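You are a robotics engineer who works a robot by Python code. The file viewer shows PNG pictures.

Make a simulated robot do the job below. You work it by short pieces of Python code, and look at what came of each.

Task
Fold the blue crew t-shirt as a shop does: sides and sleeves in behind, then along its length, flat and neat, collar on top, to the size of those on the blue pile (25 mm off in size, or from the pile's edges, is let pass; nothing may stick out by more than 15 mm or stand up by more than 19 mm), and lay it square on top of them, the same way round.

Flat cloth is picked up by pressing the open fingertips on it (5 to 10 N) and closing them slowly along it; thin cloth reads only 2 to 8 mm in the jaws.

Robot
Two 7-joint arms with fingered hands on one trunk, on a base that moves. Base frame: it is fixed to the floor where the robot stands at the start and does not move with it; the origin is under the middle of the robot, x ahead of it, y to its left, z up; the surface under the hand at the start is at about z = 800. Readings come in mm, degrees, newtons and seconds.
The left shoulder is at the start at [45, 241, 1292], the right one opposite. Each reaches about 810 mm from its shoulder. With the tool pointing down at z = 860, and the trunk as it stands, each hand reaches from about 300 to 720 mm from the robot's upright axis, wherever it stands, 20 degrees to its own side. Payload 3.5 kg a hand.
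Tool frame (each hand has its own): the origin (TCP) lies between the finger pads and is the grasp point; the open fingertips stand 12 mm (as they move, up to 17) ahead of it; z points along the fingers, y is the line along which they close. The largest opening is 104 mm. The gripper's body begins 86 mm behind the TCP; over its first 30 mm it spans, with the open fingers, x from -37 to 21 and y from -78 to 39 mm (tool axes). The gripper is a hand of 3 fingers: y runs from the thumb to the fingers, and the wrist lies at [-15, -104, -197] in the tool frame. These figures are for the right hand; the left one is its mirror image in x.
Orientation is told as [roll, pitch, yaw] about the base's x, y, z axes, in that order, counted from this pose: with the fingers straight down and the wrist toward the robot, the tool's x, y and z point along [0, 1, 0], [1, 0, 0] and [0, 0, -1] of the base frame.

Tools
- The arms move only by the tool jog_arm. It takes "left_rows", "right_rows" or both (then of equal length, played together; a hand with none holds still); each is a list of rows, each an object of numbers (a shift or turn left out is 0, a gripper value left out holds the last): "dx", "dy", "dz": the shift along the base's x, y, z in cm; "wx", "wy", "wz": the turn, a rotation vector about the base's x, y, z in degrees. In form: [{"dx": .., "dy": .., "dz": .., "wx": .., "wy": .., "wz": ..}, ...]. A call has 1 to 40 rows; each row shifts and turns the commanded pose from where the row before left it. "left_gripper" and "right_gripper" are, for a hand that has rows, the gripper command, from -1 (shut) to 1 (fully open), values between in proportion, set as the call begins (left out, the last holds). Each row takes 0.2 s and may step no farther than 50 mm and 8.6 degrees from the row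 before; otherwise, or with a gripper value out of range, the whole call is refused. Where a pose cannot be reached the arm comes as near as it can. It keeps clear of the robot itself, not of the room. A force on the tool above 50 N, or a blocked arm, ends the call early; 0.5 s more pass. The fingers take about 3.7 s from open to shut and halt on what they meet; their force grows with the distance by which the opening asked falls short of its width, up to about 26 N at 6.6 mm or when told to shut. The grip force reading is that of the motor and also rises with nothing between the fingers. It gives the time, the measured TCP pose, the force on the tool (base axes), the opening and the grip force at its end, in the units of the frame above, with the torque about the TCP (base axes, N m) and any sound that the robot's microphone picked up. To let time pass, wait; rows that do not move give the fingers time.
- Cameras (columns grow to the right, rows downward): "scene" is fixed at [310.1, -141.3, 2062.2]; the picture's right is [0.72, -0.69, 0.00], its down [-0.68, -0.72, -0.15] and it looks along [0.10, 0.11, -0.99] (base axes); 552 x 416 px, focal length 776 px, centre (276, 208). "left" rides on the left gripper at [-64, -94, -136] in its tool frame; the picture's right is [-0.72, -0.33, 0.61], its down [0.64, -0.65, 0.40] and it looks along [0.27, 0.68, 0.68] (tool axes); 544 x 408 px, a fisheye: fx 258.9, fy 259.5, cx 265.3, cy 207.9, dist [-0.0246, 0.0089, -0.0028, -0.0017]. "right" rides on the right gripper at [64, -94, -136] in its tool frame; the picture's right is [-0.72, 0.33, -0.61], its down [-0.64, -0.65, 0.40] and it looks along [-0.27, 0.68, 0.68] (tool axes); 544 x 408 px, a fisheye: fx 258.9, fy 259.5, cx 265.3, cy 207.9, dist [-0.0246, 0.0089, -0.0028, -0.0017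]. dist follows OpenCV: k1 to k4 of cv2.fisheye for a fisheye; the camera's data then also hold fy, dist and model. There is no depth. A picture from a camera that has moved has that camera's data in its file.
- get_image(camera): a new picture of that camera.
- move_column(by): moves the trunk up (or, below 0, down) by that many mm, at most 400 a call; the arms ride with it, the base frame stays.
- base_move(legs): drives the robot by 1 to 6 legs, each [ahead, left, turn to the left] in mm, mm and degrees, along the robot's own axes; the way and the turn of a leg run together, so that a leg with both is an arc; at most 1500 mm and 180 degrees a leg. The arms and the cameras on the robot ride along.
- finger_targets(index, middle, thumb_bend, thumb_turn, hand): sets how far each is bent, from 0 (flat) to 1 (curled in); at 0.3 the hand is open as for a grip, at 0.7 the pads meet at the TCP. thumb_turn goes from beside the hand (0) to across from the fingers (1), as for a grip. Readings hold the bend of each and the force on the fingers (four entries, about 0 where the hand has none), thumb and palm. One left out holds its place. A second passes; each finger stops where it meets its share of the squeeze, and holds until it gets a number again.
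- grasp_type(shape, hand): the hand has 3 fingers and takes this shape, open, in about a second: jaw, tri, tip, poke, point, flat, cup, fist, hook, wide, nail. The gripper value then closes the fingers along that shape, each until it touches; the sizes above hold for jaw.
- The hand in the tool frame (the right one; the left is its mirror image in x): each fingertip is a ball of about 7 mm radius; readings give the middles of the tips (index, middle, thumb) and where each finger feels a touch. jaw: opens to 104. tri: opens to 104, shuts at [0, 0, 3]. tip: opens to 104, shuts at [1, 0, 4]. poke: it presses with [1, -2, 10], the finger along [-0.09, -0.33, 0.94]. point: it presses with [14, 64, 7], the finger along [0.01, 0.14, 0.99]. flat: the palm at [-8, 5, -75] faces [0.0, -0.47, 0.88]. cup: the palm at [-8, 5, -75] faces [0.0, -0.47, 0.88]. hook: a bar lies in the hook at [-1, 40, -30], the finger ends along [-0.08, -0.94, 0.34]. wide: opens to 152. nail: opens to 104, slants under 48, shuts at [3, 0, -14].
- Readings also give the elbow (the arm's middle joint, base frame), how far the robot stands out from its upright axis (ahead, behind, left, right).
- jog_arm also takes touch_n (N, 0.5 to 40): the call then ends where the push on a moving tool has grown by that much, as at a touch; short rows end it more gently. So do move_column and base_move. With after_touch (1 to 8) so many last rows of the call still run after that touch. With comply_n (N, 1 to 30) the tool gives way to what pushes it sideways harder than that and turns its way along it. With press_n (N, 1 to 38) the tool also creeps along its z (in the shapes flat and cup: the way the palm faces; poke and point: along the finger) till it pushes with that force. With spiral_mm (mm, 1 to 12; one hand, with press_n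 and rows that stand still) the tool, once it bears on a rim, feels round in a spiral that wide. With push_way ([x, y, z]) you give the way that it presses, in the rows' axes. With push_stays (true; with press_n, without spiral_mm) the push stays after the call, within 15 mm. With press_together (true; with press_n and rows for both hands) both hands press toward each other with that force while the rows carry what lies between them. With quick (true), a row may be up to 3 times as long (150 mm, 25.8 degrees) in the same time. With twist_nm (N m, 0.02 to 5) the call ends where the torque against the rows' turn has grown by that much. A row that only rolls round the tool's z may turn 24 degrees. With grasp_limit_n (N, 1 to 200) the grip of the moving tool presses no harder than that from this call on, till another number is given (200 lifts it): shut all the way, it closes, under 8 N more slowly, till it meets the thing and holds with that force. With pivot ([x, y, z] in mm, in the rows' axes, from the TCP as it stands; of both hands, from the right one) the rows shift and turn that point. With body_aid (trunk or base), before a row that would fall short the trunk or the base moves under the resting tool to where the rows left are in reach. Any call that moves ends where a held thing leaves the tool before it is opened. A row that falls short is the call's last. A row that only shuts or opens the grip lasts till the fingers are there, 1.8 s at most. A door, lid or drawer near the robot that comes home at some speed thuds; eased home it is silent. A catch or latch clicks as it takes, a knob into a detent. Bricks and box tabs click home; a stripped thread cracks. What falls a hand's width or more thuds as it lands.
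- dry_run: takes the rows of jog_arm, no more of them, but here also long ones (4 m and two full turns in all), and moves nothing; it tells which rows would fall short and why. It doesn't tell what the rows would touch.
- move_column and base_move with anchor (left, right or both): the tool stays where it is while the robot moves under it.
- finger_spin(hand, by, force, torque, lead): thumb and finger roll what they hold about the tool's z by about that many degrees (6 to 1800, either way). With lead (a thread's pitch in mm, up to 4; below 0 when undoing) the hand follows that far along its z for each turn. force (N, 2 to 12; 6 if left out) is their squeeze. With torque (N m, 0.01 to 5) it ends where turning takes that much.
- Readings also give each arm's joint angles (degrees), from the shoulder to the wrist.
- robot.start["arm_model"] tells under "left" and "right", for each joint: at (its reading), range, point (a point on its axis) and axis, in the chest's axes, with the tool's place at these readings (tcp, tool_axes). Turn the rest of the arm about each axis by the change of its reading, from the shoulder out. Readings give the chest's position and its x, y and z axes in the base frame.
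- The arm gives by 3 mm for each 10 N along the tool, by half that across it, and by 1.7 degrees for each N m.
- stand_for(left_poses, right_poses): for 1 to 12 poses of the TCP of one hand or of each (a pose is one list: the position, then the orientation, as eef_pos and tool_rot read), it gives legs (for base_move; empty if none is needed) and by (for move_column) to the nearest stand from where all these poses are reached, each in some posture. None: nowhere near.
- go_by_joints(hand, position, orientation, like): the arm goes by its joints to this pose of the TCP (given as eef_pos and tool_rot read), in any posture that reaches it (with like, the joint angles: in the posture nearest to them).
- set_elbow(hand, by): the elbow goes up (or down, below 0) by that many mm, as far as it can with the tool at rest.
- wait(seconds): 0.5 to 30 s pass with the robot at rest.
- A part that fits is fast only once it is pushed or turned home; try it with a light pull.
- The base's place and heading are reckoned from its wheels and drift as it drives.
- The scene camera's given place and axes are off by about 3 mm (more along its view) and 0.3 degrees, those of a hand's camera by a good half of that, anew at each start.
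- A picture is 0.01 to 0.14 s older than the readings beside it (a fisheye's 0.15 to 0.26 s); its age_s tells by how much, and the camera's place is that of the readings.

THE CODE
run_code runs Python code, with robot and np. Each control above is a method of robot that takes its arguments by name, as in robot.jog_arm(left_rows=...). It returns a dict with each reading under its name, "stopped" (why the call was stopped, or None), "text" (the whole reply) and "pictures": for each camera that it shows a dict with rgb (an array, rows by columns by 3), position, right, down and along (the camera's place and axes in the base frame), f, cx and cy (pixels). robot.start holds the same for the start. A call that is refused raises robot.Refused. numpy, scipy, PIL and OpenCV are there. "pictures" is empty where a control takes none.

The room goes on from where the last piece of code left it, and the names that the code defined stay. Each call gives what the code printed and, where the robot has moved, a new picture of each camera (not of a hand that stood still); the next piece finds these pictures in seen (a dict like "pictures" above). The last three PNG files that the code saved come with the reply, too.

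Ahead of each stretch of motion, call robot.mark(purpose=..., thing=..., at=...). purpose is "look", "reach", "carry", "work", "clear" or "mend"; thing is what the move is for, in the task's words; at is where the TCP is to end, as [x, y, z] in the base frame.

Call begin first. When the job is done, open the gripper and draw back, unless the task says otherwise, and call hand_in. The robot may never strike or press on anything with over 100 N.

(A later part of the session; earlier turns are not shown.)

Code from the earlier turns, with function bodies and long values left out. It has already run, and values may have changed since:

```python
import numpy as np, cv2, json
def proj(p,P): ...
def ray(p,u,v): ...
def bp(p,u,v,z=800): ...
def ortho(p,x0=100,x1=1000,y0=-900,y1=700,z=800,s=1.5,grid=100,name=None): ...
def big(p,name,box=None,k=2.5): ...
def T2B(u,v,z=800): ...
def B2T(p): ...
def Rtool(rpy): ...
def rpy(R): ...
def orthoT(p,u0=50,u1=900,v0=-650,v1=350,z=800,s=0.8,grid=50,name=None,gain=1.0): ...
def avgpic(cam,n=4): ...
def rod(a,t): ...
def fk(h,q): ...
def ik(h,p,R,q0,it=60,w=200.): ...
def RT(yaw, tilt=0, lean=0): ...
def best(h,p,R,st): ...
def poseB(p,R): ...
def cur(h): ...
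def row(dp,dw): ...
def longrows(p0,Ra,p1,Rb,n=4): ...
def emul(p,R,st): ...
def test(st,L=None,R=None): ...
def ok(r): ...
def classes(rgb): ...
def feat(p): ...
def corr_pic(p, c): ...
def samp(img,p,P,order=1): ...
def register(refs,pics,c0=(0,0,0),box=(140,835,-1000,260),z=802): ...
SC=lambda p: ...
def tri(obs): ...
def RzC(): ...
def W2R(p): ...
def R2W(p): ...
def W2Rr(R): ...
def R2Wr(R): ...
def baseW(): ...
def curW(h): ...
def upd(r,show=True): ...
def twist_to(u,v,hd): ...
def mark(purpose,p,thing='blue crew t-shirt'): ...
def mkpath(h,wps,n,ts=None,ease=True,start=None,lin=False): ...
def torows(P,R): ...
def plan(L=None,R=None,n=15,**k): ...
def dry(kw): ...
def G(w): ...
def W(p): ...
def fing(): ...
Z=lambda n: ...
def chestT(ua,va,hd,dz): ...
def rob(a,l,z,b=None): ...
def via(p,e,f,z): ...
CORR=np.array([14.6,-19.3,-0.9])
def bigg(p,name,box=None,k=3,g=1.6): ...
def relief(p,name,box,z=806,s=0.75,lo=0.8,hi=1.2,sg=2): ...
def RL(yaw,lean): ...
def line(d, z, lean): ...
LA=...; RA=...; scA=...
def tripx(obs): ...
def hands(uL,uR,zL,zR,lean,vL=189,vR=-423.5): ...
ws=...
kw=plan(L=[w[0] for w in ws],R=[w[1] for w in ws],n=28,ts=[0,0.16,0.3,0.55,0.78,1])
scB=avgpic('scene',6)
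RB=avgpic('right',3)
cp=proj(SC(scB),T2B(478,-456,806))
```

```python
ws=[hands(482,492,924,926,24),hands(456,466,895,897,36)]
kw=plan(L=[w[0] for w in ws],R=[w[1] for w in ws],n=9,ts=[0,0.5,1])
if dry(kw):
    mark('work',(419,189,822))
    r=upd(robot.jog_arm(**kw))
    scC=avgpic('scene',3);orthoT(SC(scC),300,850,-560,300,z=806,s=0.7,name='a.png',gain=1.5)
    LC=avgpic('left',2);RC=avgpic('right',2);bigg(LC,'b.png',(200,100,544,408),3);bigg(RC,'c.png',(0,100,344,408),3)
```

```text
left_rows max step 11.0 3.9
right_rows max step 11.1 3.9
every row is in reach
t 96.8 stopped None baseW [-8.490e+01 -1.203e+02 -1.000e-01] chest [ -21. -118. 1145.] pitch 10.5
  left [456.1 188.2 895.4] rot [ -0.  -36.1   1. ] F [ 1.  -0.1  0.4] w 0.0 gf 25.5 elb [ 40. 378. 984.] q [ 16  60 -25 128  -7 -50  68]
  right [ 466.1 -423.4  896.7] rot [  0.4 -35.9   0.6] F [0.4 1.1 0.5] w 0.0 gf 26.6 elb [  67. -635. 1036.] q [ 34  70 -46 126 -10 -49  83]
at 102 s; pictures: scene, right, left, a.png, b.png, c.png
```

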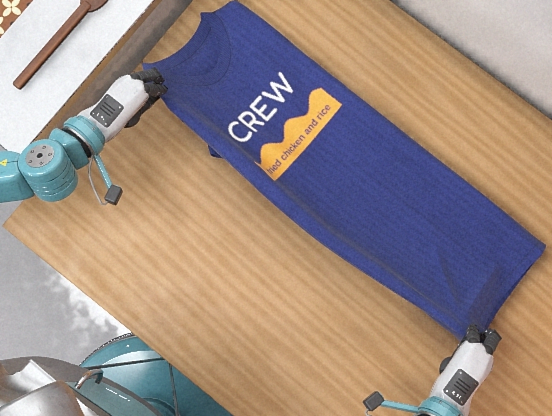

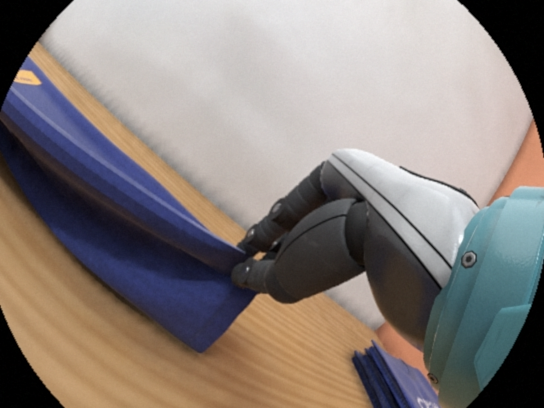

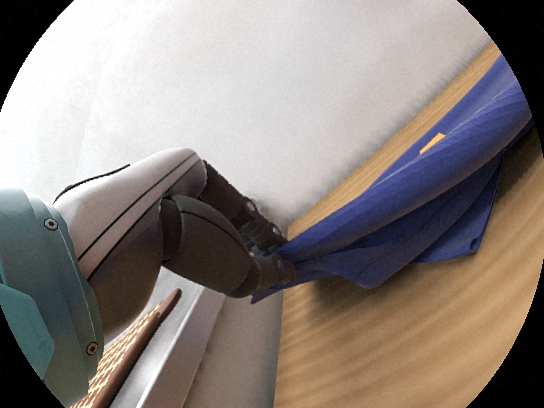

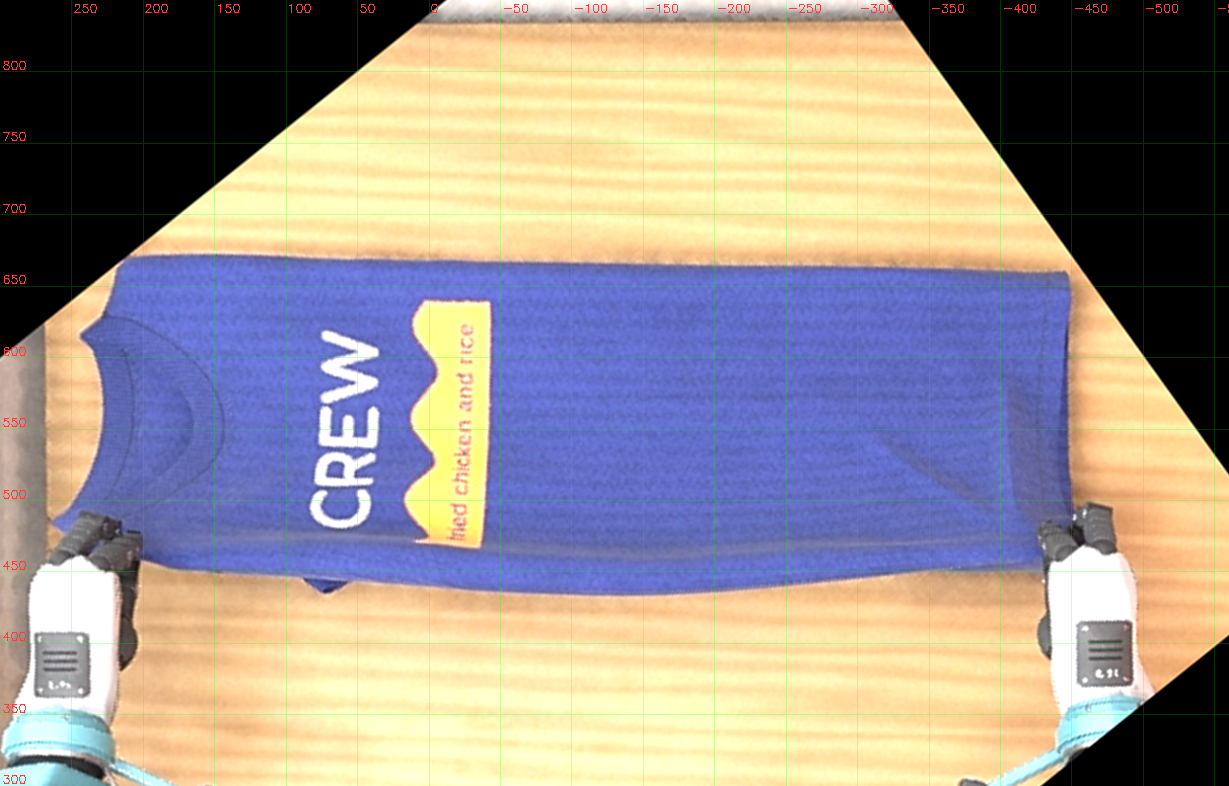

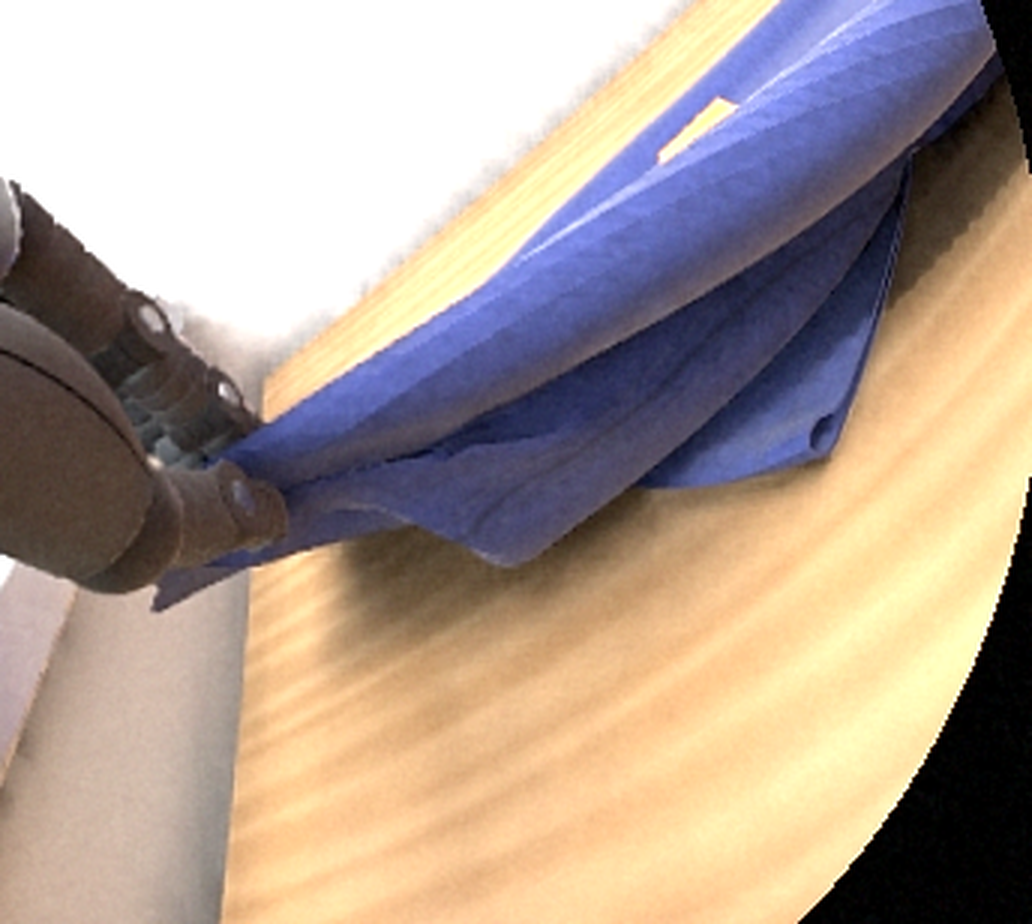

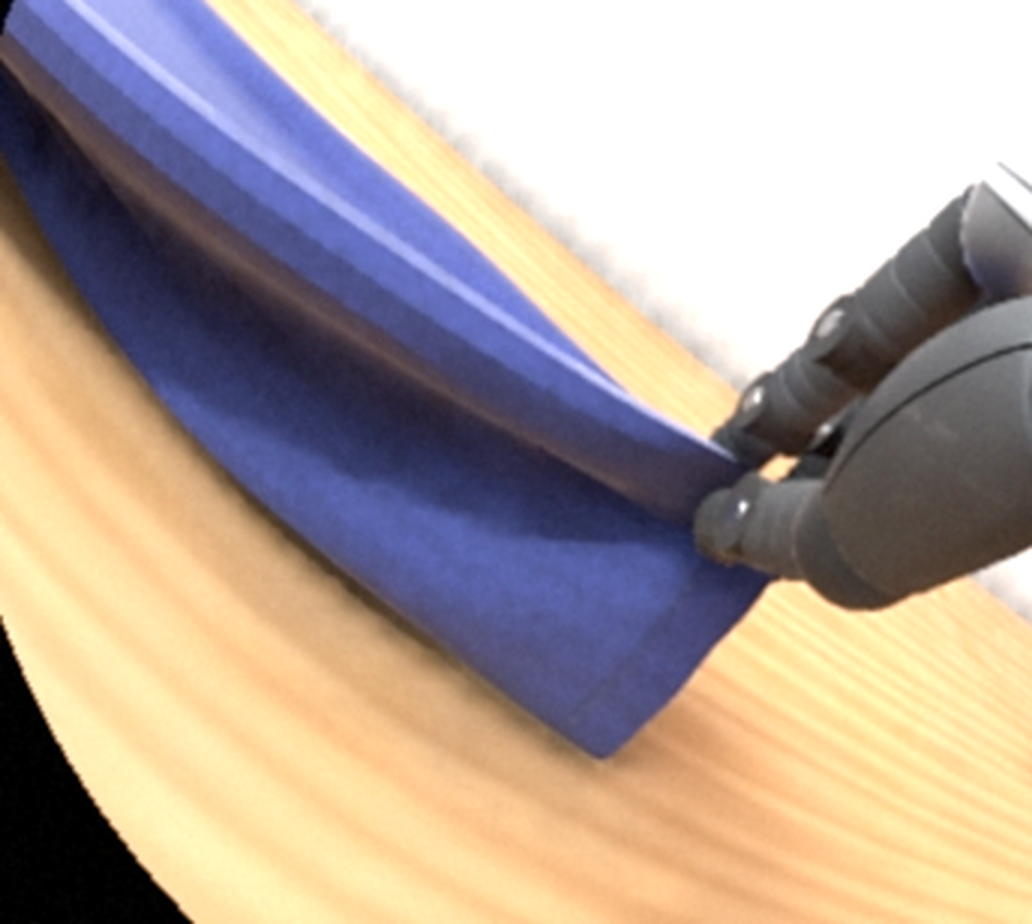

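```python
def onv(p,px,v):
    o=B2T(np.array(p['position']));d=B2T(ray(p,*px));return (o+d*(v-o[1])/d[1]).round()
def onz(p,px,z):
    o=B2T(np.array(p['position']));d=B2T(ray(p,*px));return (o+d*(z-o[2])/d[2]).round()
print('corner',[onv(W(RC),(603/3,100+758/3),v) for v in (-436,-440,-444,-448)])
for px in [(500,690),(400,615),(300,540),(200,440),(100,315),(30,200)]: print(px,onz(W(RC),(px[0]/3,100+px[1]/3),802),onz(W(RC),(px[0]/3,100+px[1]/3),810))
```

```text
corner [array([ 437., -436.,  822.]), array([ 444., -440.,  815.]), array([ 451., -444.,  808.]), array([ 457., -448.,  801.])]
(500, 690) [ 458. -413.  802.] [ 450. -410.  810.]
(400, 615) [ 460. -380.  802.] [ 452. -379.  810.]
(300, 540) [ 459. -347.  802.] [ 451. -348.  810.]
(200, 440) [ 461. -309.  802.] [ 453. -312.  810.]
(100, 315) [ 466. -261.  802.] [ 457. -266.  810.]
(30, 200) [ 473. -211.  802.] [ 464. -219.  810.]
at 102 s; pictures: none, as the robot has not moved
```

```python
Rw=[([488,-422.5,921],RL(1.5,45)),([502,-422,927],RL(2,50)),([500,-422.5,905],RL(2,50))]
Lw=[([460,188.5,899],RL(1.5,36)),([464,188.5,902],RL(2,36)),([462,188.5,898],RL(2,36))]
kw=plan(L=Lw,R=Rw,n=10,ts=[0,0.35,0.65,1])
if dry(kw):
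    mark('mend',(500,-422,905))
    r=upd(robot.jog_arm(**kw))
    scC=avgpic('scene',3);orthoT(SC(scC),300,850,-560,300,z=806,s=0.7,name='a.png',gain=1.5)
    RC=avgpic('right',2);bigg(RC,'c.png',(0,100,344,408),3)
```

```text
left_rows max step 2.6 0.2
right_rows max step 11.2 3.2
every row is in reach
t 108.5 stopped None baseW [-8.490e+01 -1.203e+02 -1.000e-01] chest [ -21. -118. 1144.] pitch 10.5
  left [462.4 188.3 898.7] rot [  0. -36.   2.] F [ 0.7  0.2 -0.1] w 0.0 gf 26.4 elb [ 46. 374. 980.] q [ 19  59 -26 128  -6 -52  67]
  right [ 499.4 -423.   904.7] rot [  0.1 -49.9   2.2] F [0.9 1.4 0.4] w 0.0 gf 26.0 elb [  67. -620. 1001.] q [ 28  63 -43 118 -36 -42  97]
at 109 s; pictures: scene, right, left, a.png, c.png
```

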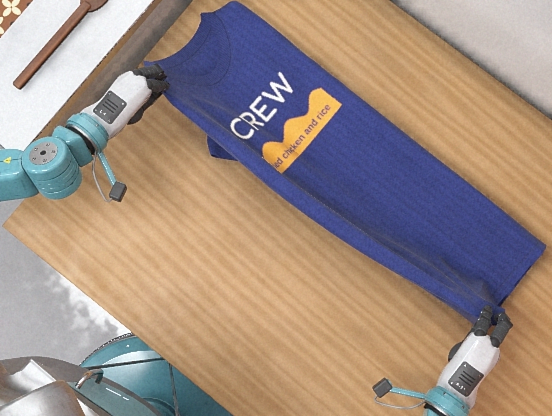

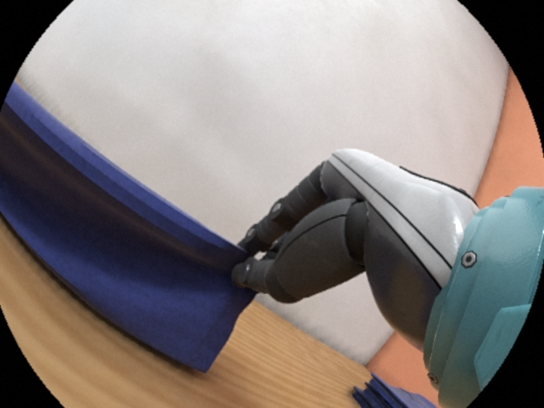

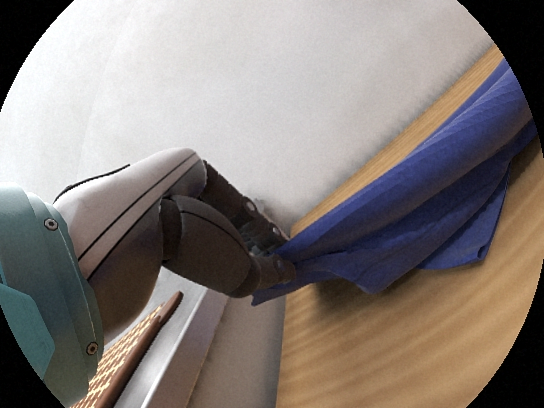

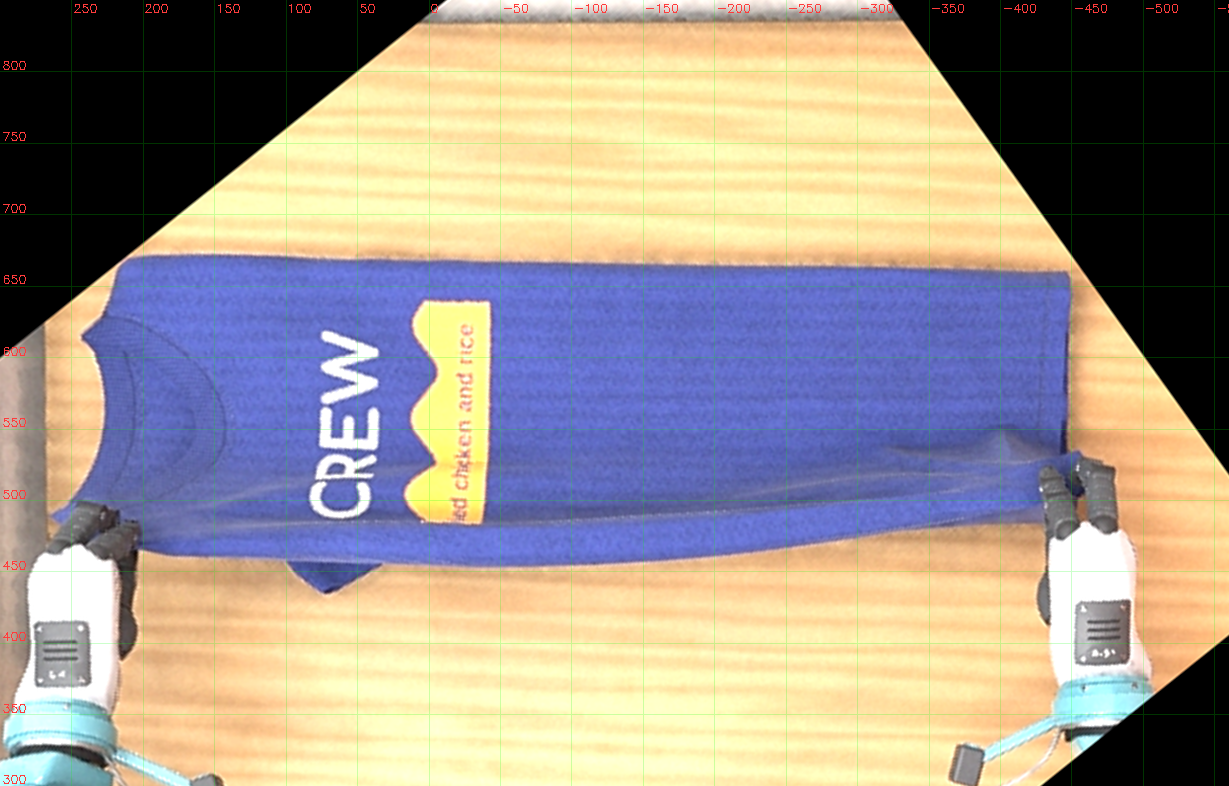

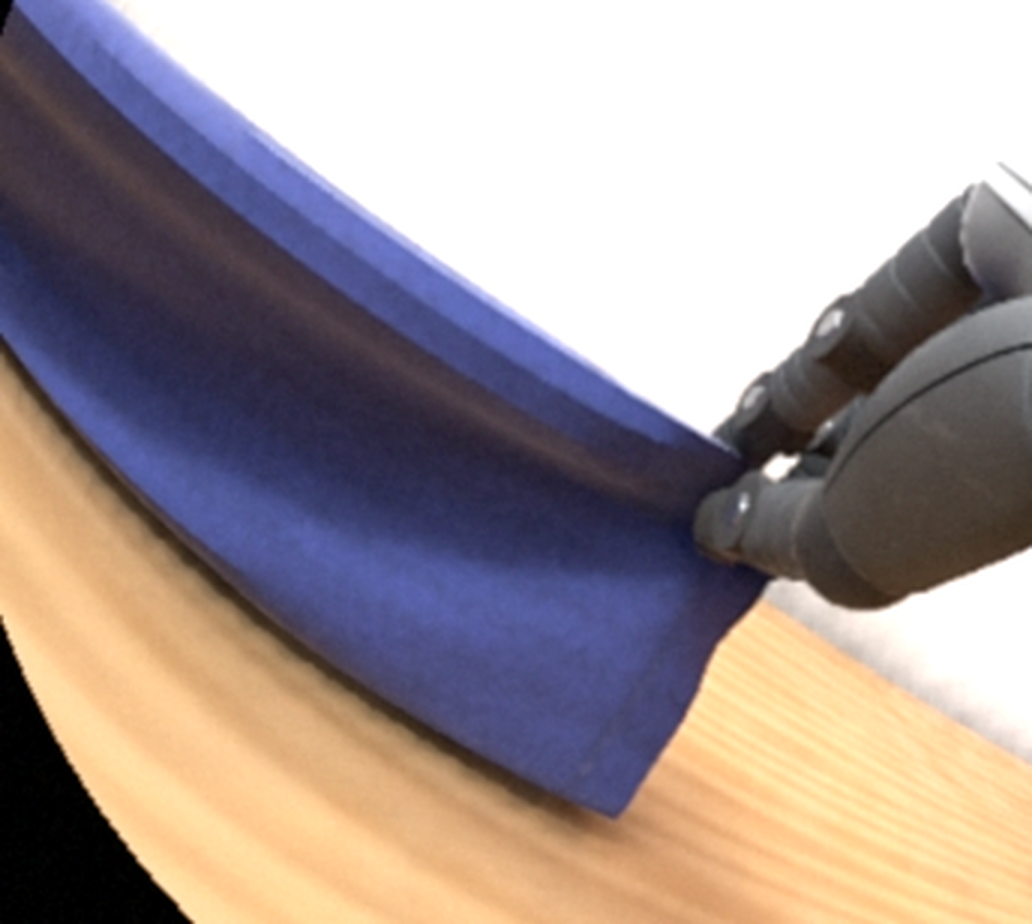

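```python
print('corner',[onv(W(RC),(618/3,100+817/3),v) for v in (-436,-440,-444,-448)])
for px in [(500,765),(400,705),(300,645),(200,565),(100,465),(20,360)]: print(px,onz(W(RC),(px[0]/3,100+px[1]/3),802),onz(W(RC),(px[0]/3,100+px[1]/3),808))
LC=avgpic('left',2);bigg(LC,'b.png',(200,100,544,408),3)
```

```text
corner [array([ 463., -436.,  829.]), array([ 471., -440.,  824.]), array([ 478., -444.,  819.]), array([ 486., -448.,  814.])]
(500, 765) [ 497. -420.  802.] [ 488. -417.  808.]
(400, 705) [ 495. -390.  802.] [ 486. -389.  808.]
(300, 645) [ 489. -362.  802.] [ 481. -362.  808.]
(200, 565) [ 487. -332.  802.] [ 479. -334.  808.]
(100, 465) [ 486. -297.  802.] [ 478. -300.  808.]
(20, 360) [ 487. -260.  802.] [ 480. -265.  808.]
at 109 s; pictures: b.png
```

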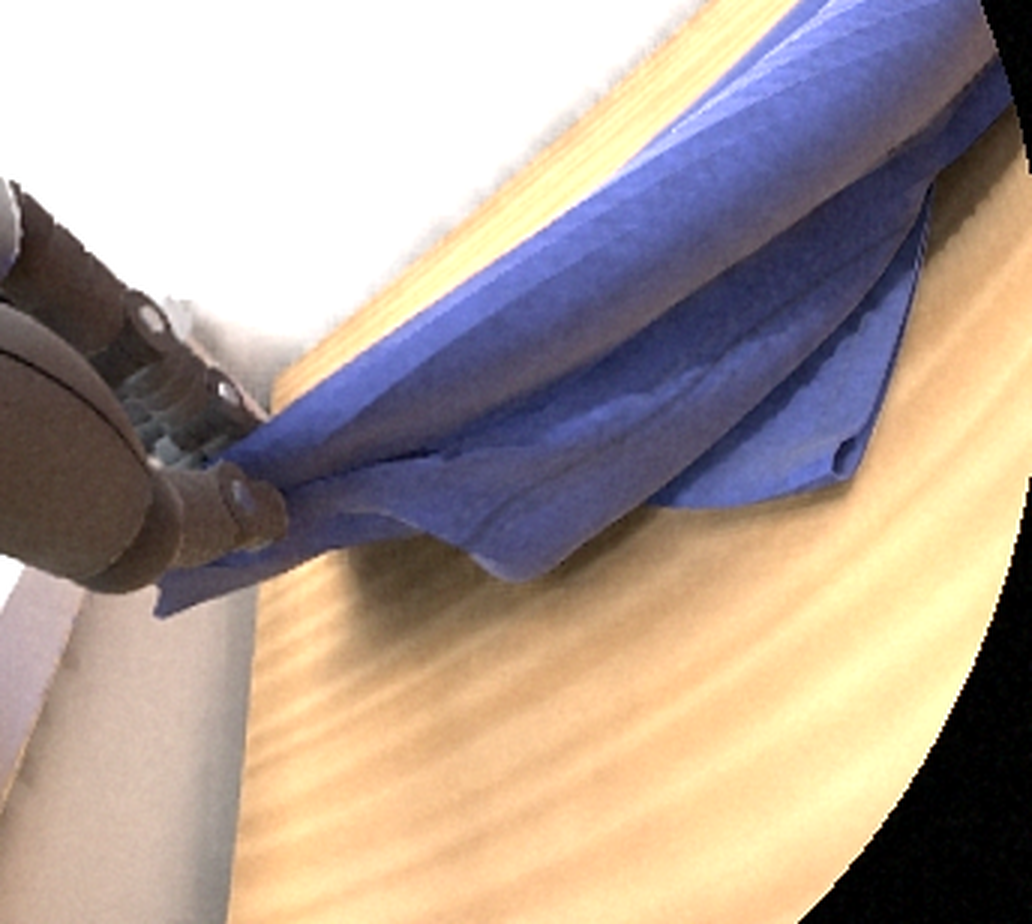

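```python
ws=[hands(459,497,893,891,43),hands(441,468,871,874,38),hands(425,443,848,851,27),hands(414,428,829,829,14)]
ws[0]=((ws[0][0][0],RL(2,36)),(ws[0][1][0],RL(2,49)));ws[1]=((ws[1][0][0],RL(2,32)),(ws[1][1][0],RL(2,43)))
kw=plan(L=[w[0] for w in ws],R=[w[1] for w in ws],n=16,ts=[0,0.14,0.43,0.72,1])
if dry(kw):
    mark('work',(414,189,829))
    r=upd(robot.jog_arm(**kw))
    scD=avgpic('scene',3);orthoT(SC(scD),300,850,-560,300,z=808,s=0.7,name='a.png',gain=1.5)
    LD=avgpic('left',2);RD=avgpic('right',2);bigg(LD,'b.png',(200,0,544,408),2.6);bigg(RD,'c.png',(0,0,344,408),2.6)
```

```text
left_rows max step 7.7 3.3
right_rows max step 9.5 3.9
every row is in reach
t 112.7 stopped None baseW [-8.490e+01 -1.203e+02 -1.000e-01] chest [ -21. -118. 1144.] pitch 10.5
  left [413.3 189.7 828. ] rot [ -0.1 -13.9   1.3] F [ 1.1 -0.1  0.6] w 0.0 gf 26.2 elb [  53.  385. 1000.] q [ 23  63 -32 126  17 -60  58]
  right [ 428.4 -423.6  829.2] rot [ -0.3 -14.1   1.4] F [0.3 0.6 0.9] w 0.0 gf 25.5 elb [  79. -632. 1038.] q [ 40  69 -52 124  18 -54  65]
at 113 s; pictures: scene, right, left, a.png, b.png, c.png
```

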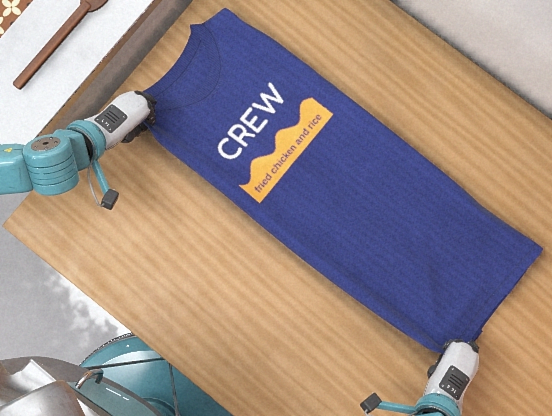

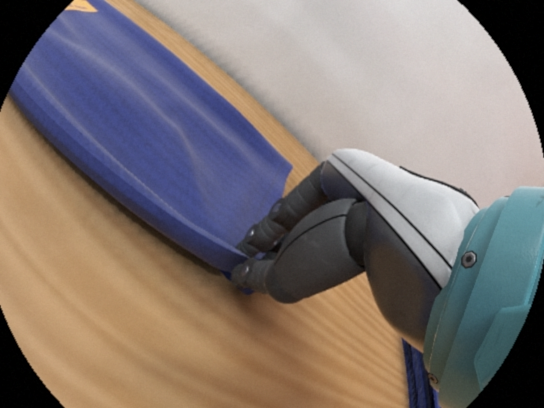

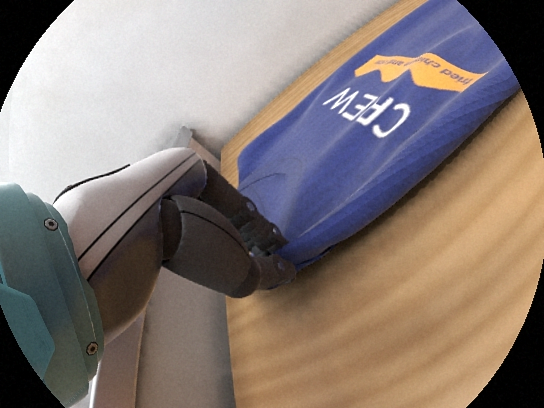

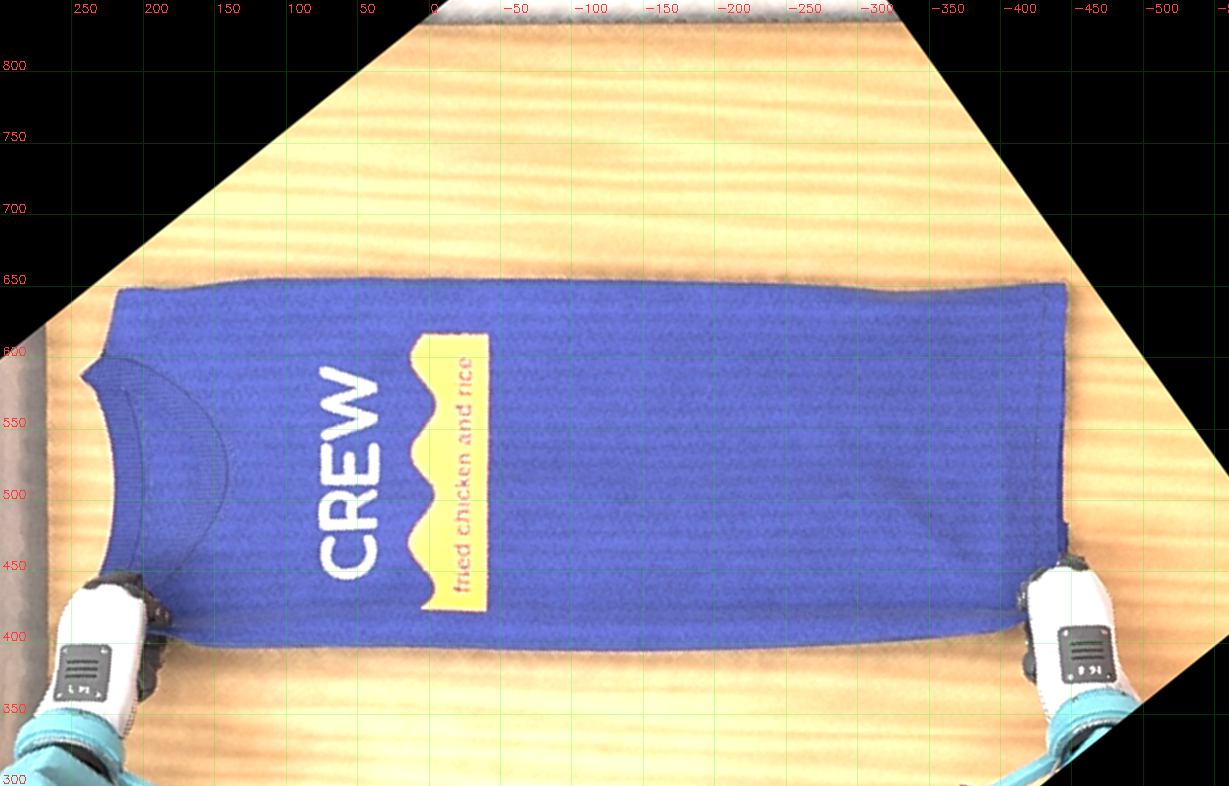

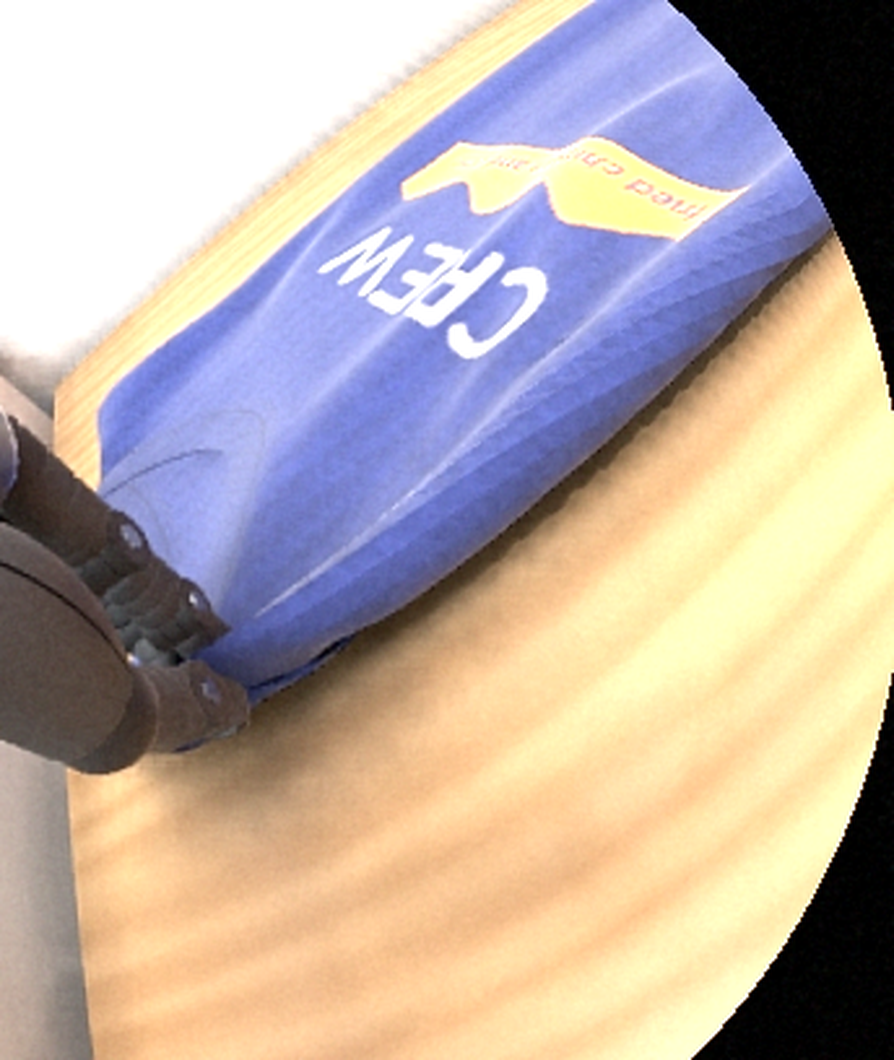

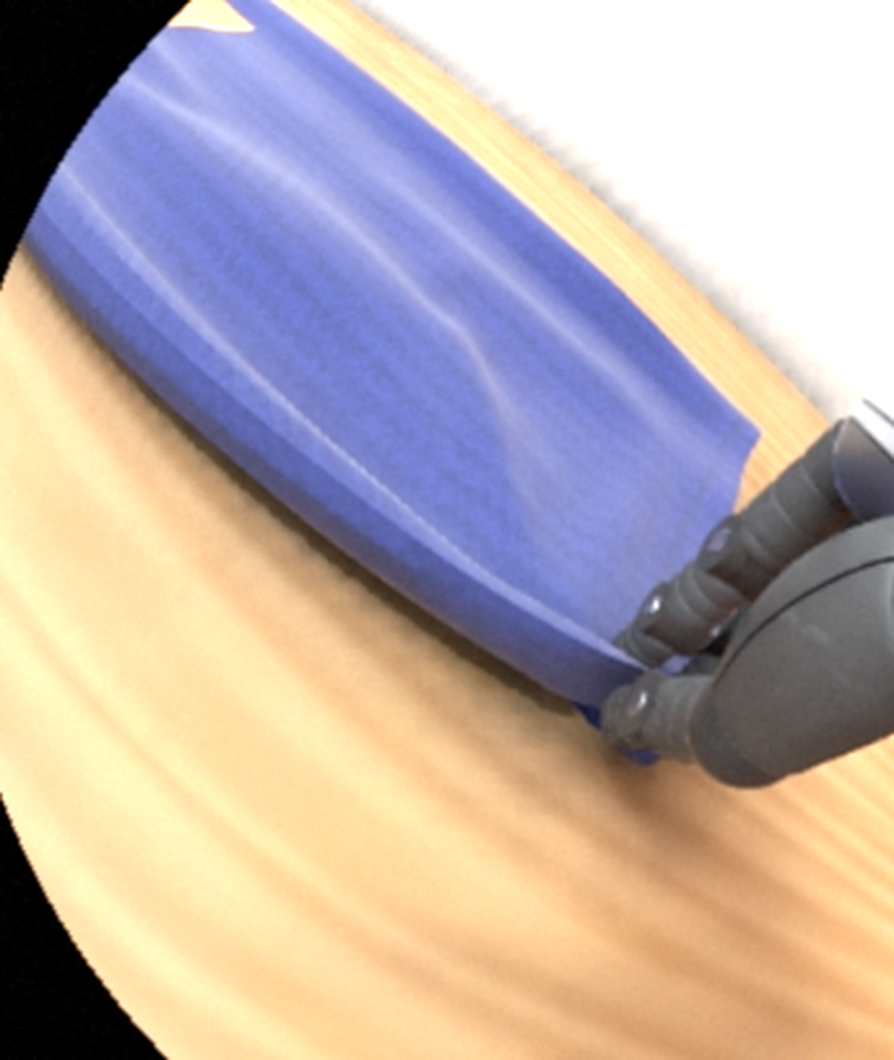

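```python
mark('clear',(400,189,900))
r=upd(robot.jog_arm(left_rows=Z(4),right_rows=Z(4),left_gripper=G(30),right_gripper=G(30)))
ws=[hands(406,421,850,851,12),hands(395,410,910,910,5)]
kw=plan(L=[w[0] for w in ws],R=[w[1] for w in ws],n=7)
r=upd(robot.jog_arm(**kw))
scE=avgpic('scene',6);orthoT(SC(scE),300,750,-560,300,z=810,s=0.7,name='a.png',gain=1.5)
LE=avgpic('left',3);RE=avgpic('right',3);bigg(LE,'b.png',(200,0,544,408),2.6);bigg(RE,'c.png',(0,0,344,408),2.6)
```

```text
t 114.5 stopped None baseW [-8.490e+01 -1.203e+02 -1.000e-01] chest [ -21. -118. 1144.] pitch 10.5
  left [413.4 189.6 828.4] rot [ -0.1 -14.    1.3] F [0.5 0.4 0.3] w 31.2 gf 0.0 elb [  53.  385. 1000.] q [ 23  63 -32 126  17 -60  58]
  right [ 428.5 -423.7  829.4] rot [ -0.3 -14.1   1.4] F [0.2 0.3 1.1] w 30.0 gf 0.0 elb [  79. -632. 1038.] q [ 41  69 -52 124  18 -54  65]
left_rows max step 15.3 1.8
right_rows max step 15.1 1.8
t 116.4 stopped None baseW [-8.490e+01 -1.203e+02 -1.000e-01] chest [ -21. -118. 1143.] pitch 10.6
  left [395.1 188.4 909.7] rot [ 0.  -4.8  1.3] F [ 0.5  0.1 -0.2] w 31.2 gf 0.1 elb [  81.  393. 1033.] q [ 38  66 -28 132  43 -78  51]
  right [ 409.9 -423.2  910. ] rot [ 0.1 -4.9  1.4] F [-0.4  0.2  0.3] w 30.0 gf 0.0 elb [  92. -639. 1075.] q [ 56  72 -49 129  46 -69  54]
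at 116 s; pictures: scene, right, left, a.png, b.png, c.png
```

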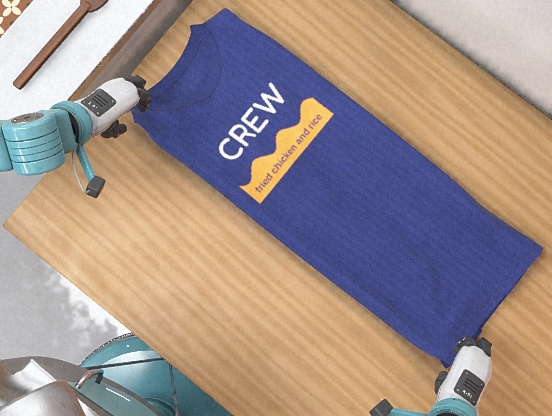

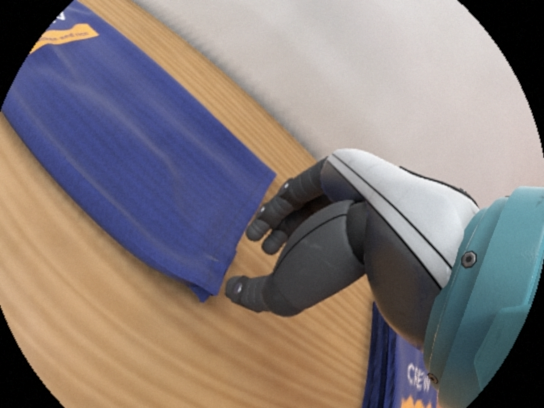

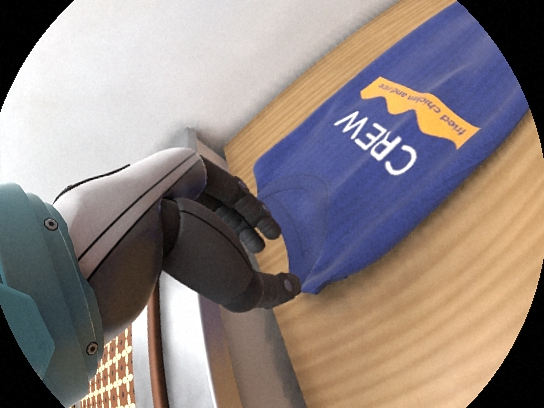

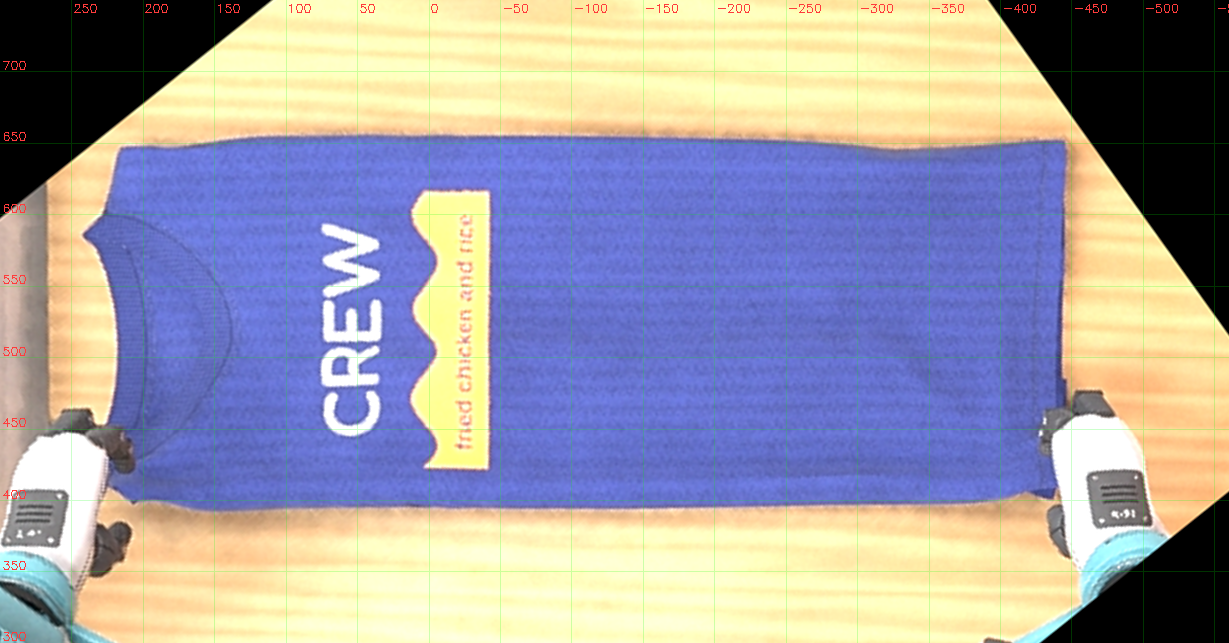

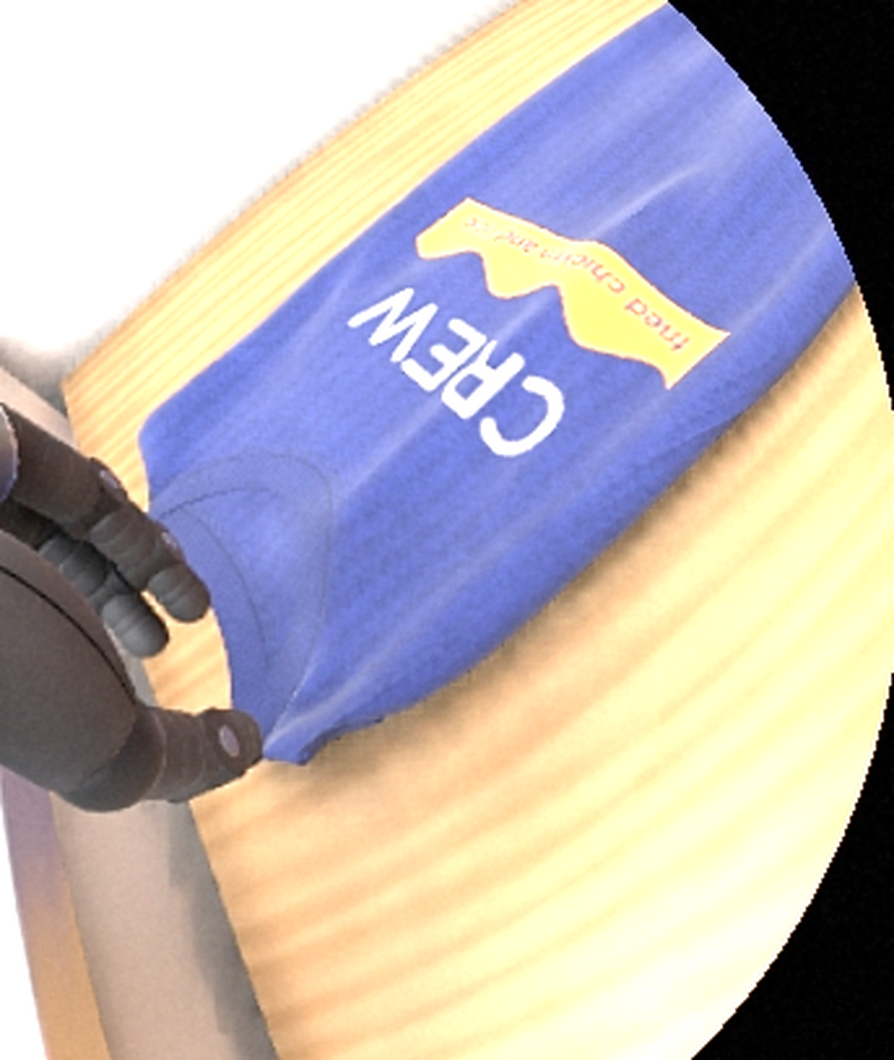

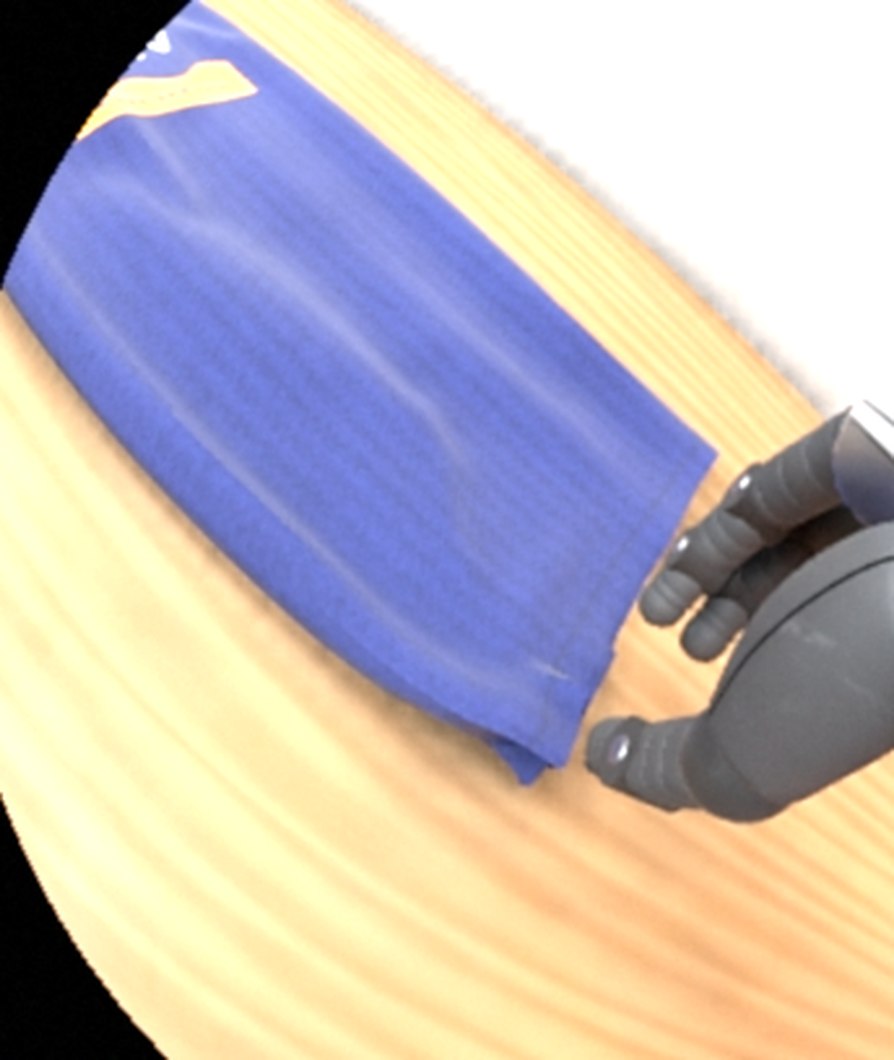

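```python
print(register([SC(scE)],[LE],CORR,box=(330,720,-300,260),z=808),register([SC(scE)],[RE],CORR,box=(330,720,-500,50),z=808))
bigg(scE,'a.png',(110,0,350,220),5,g=1.4)
bigg(RE,'b.png',(150,220,260,320),10,g=1.6)
bigg(LE,'c.png',(280,60,500,310),4.5,g=1.6)
```

```text
(array([  4.67505489, -16.51200242,  -1.1310705 ]), np.float64(95.26340670677908)) (array([  6.91779991, -22.22196065,  -0.87842364]), np.float64(97.4526346210502))
at 116 s; pictures: a.png, b.png, c.png
```

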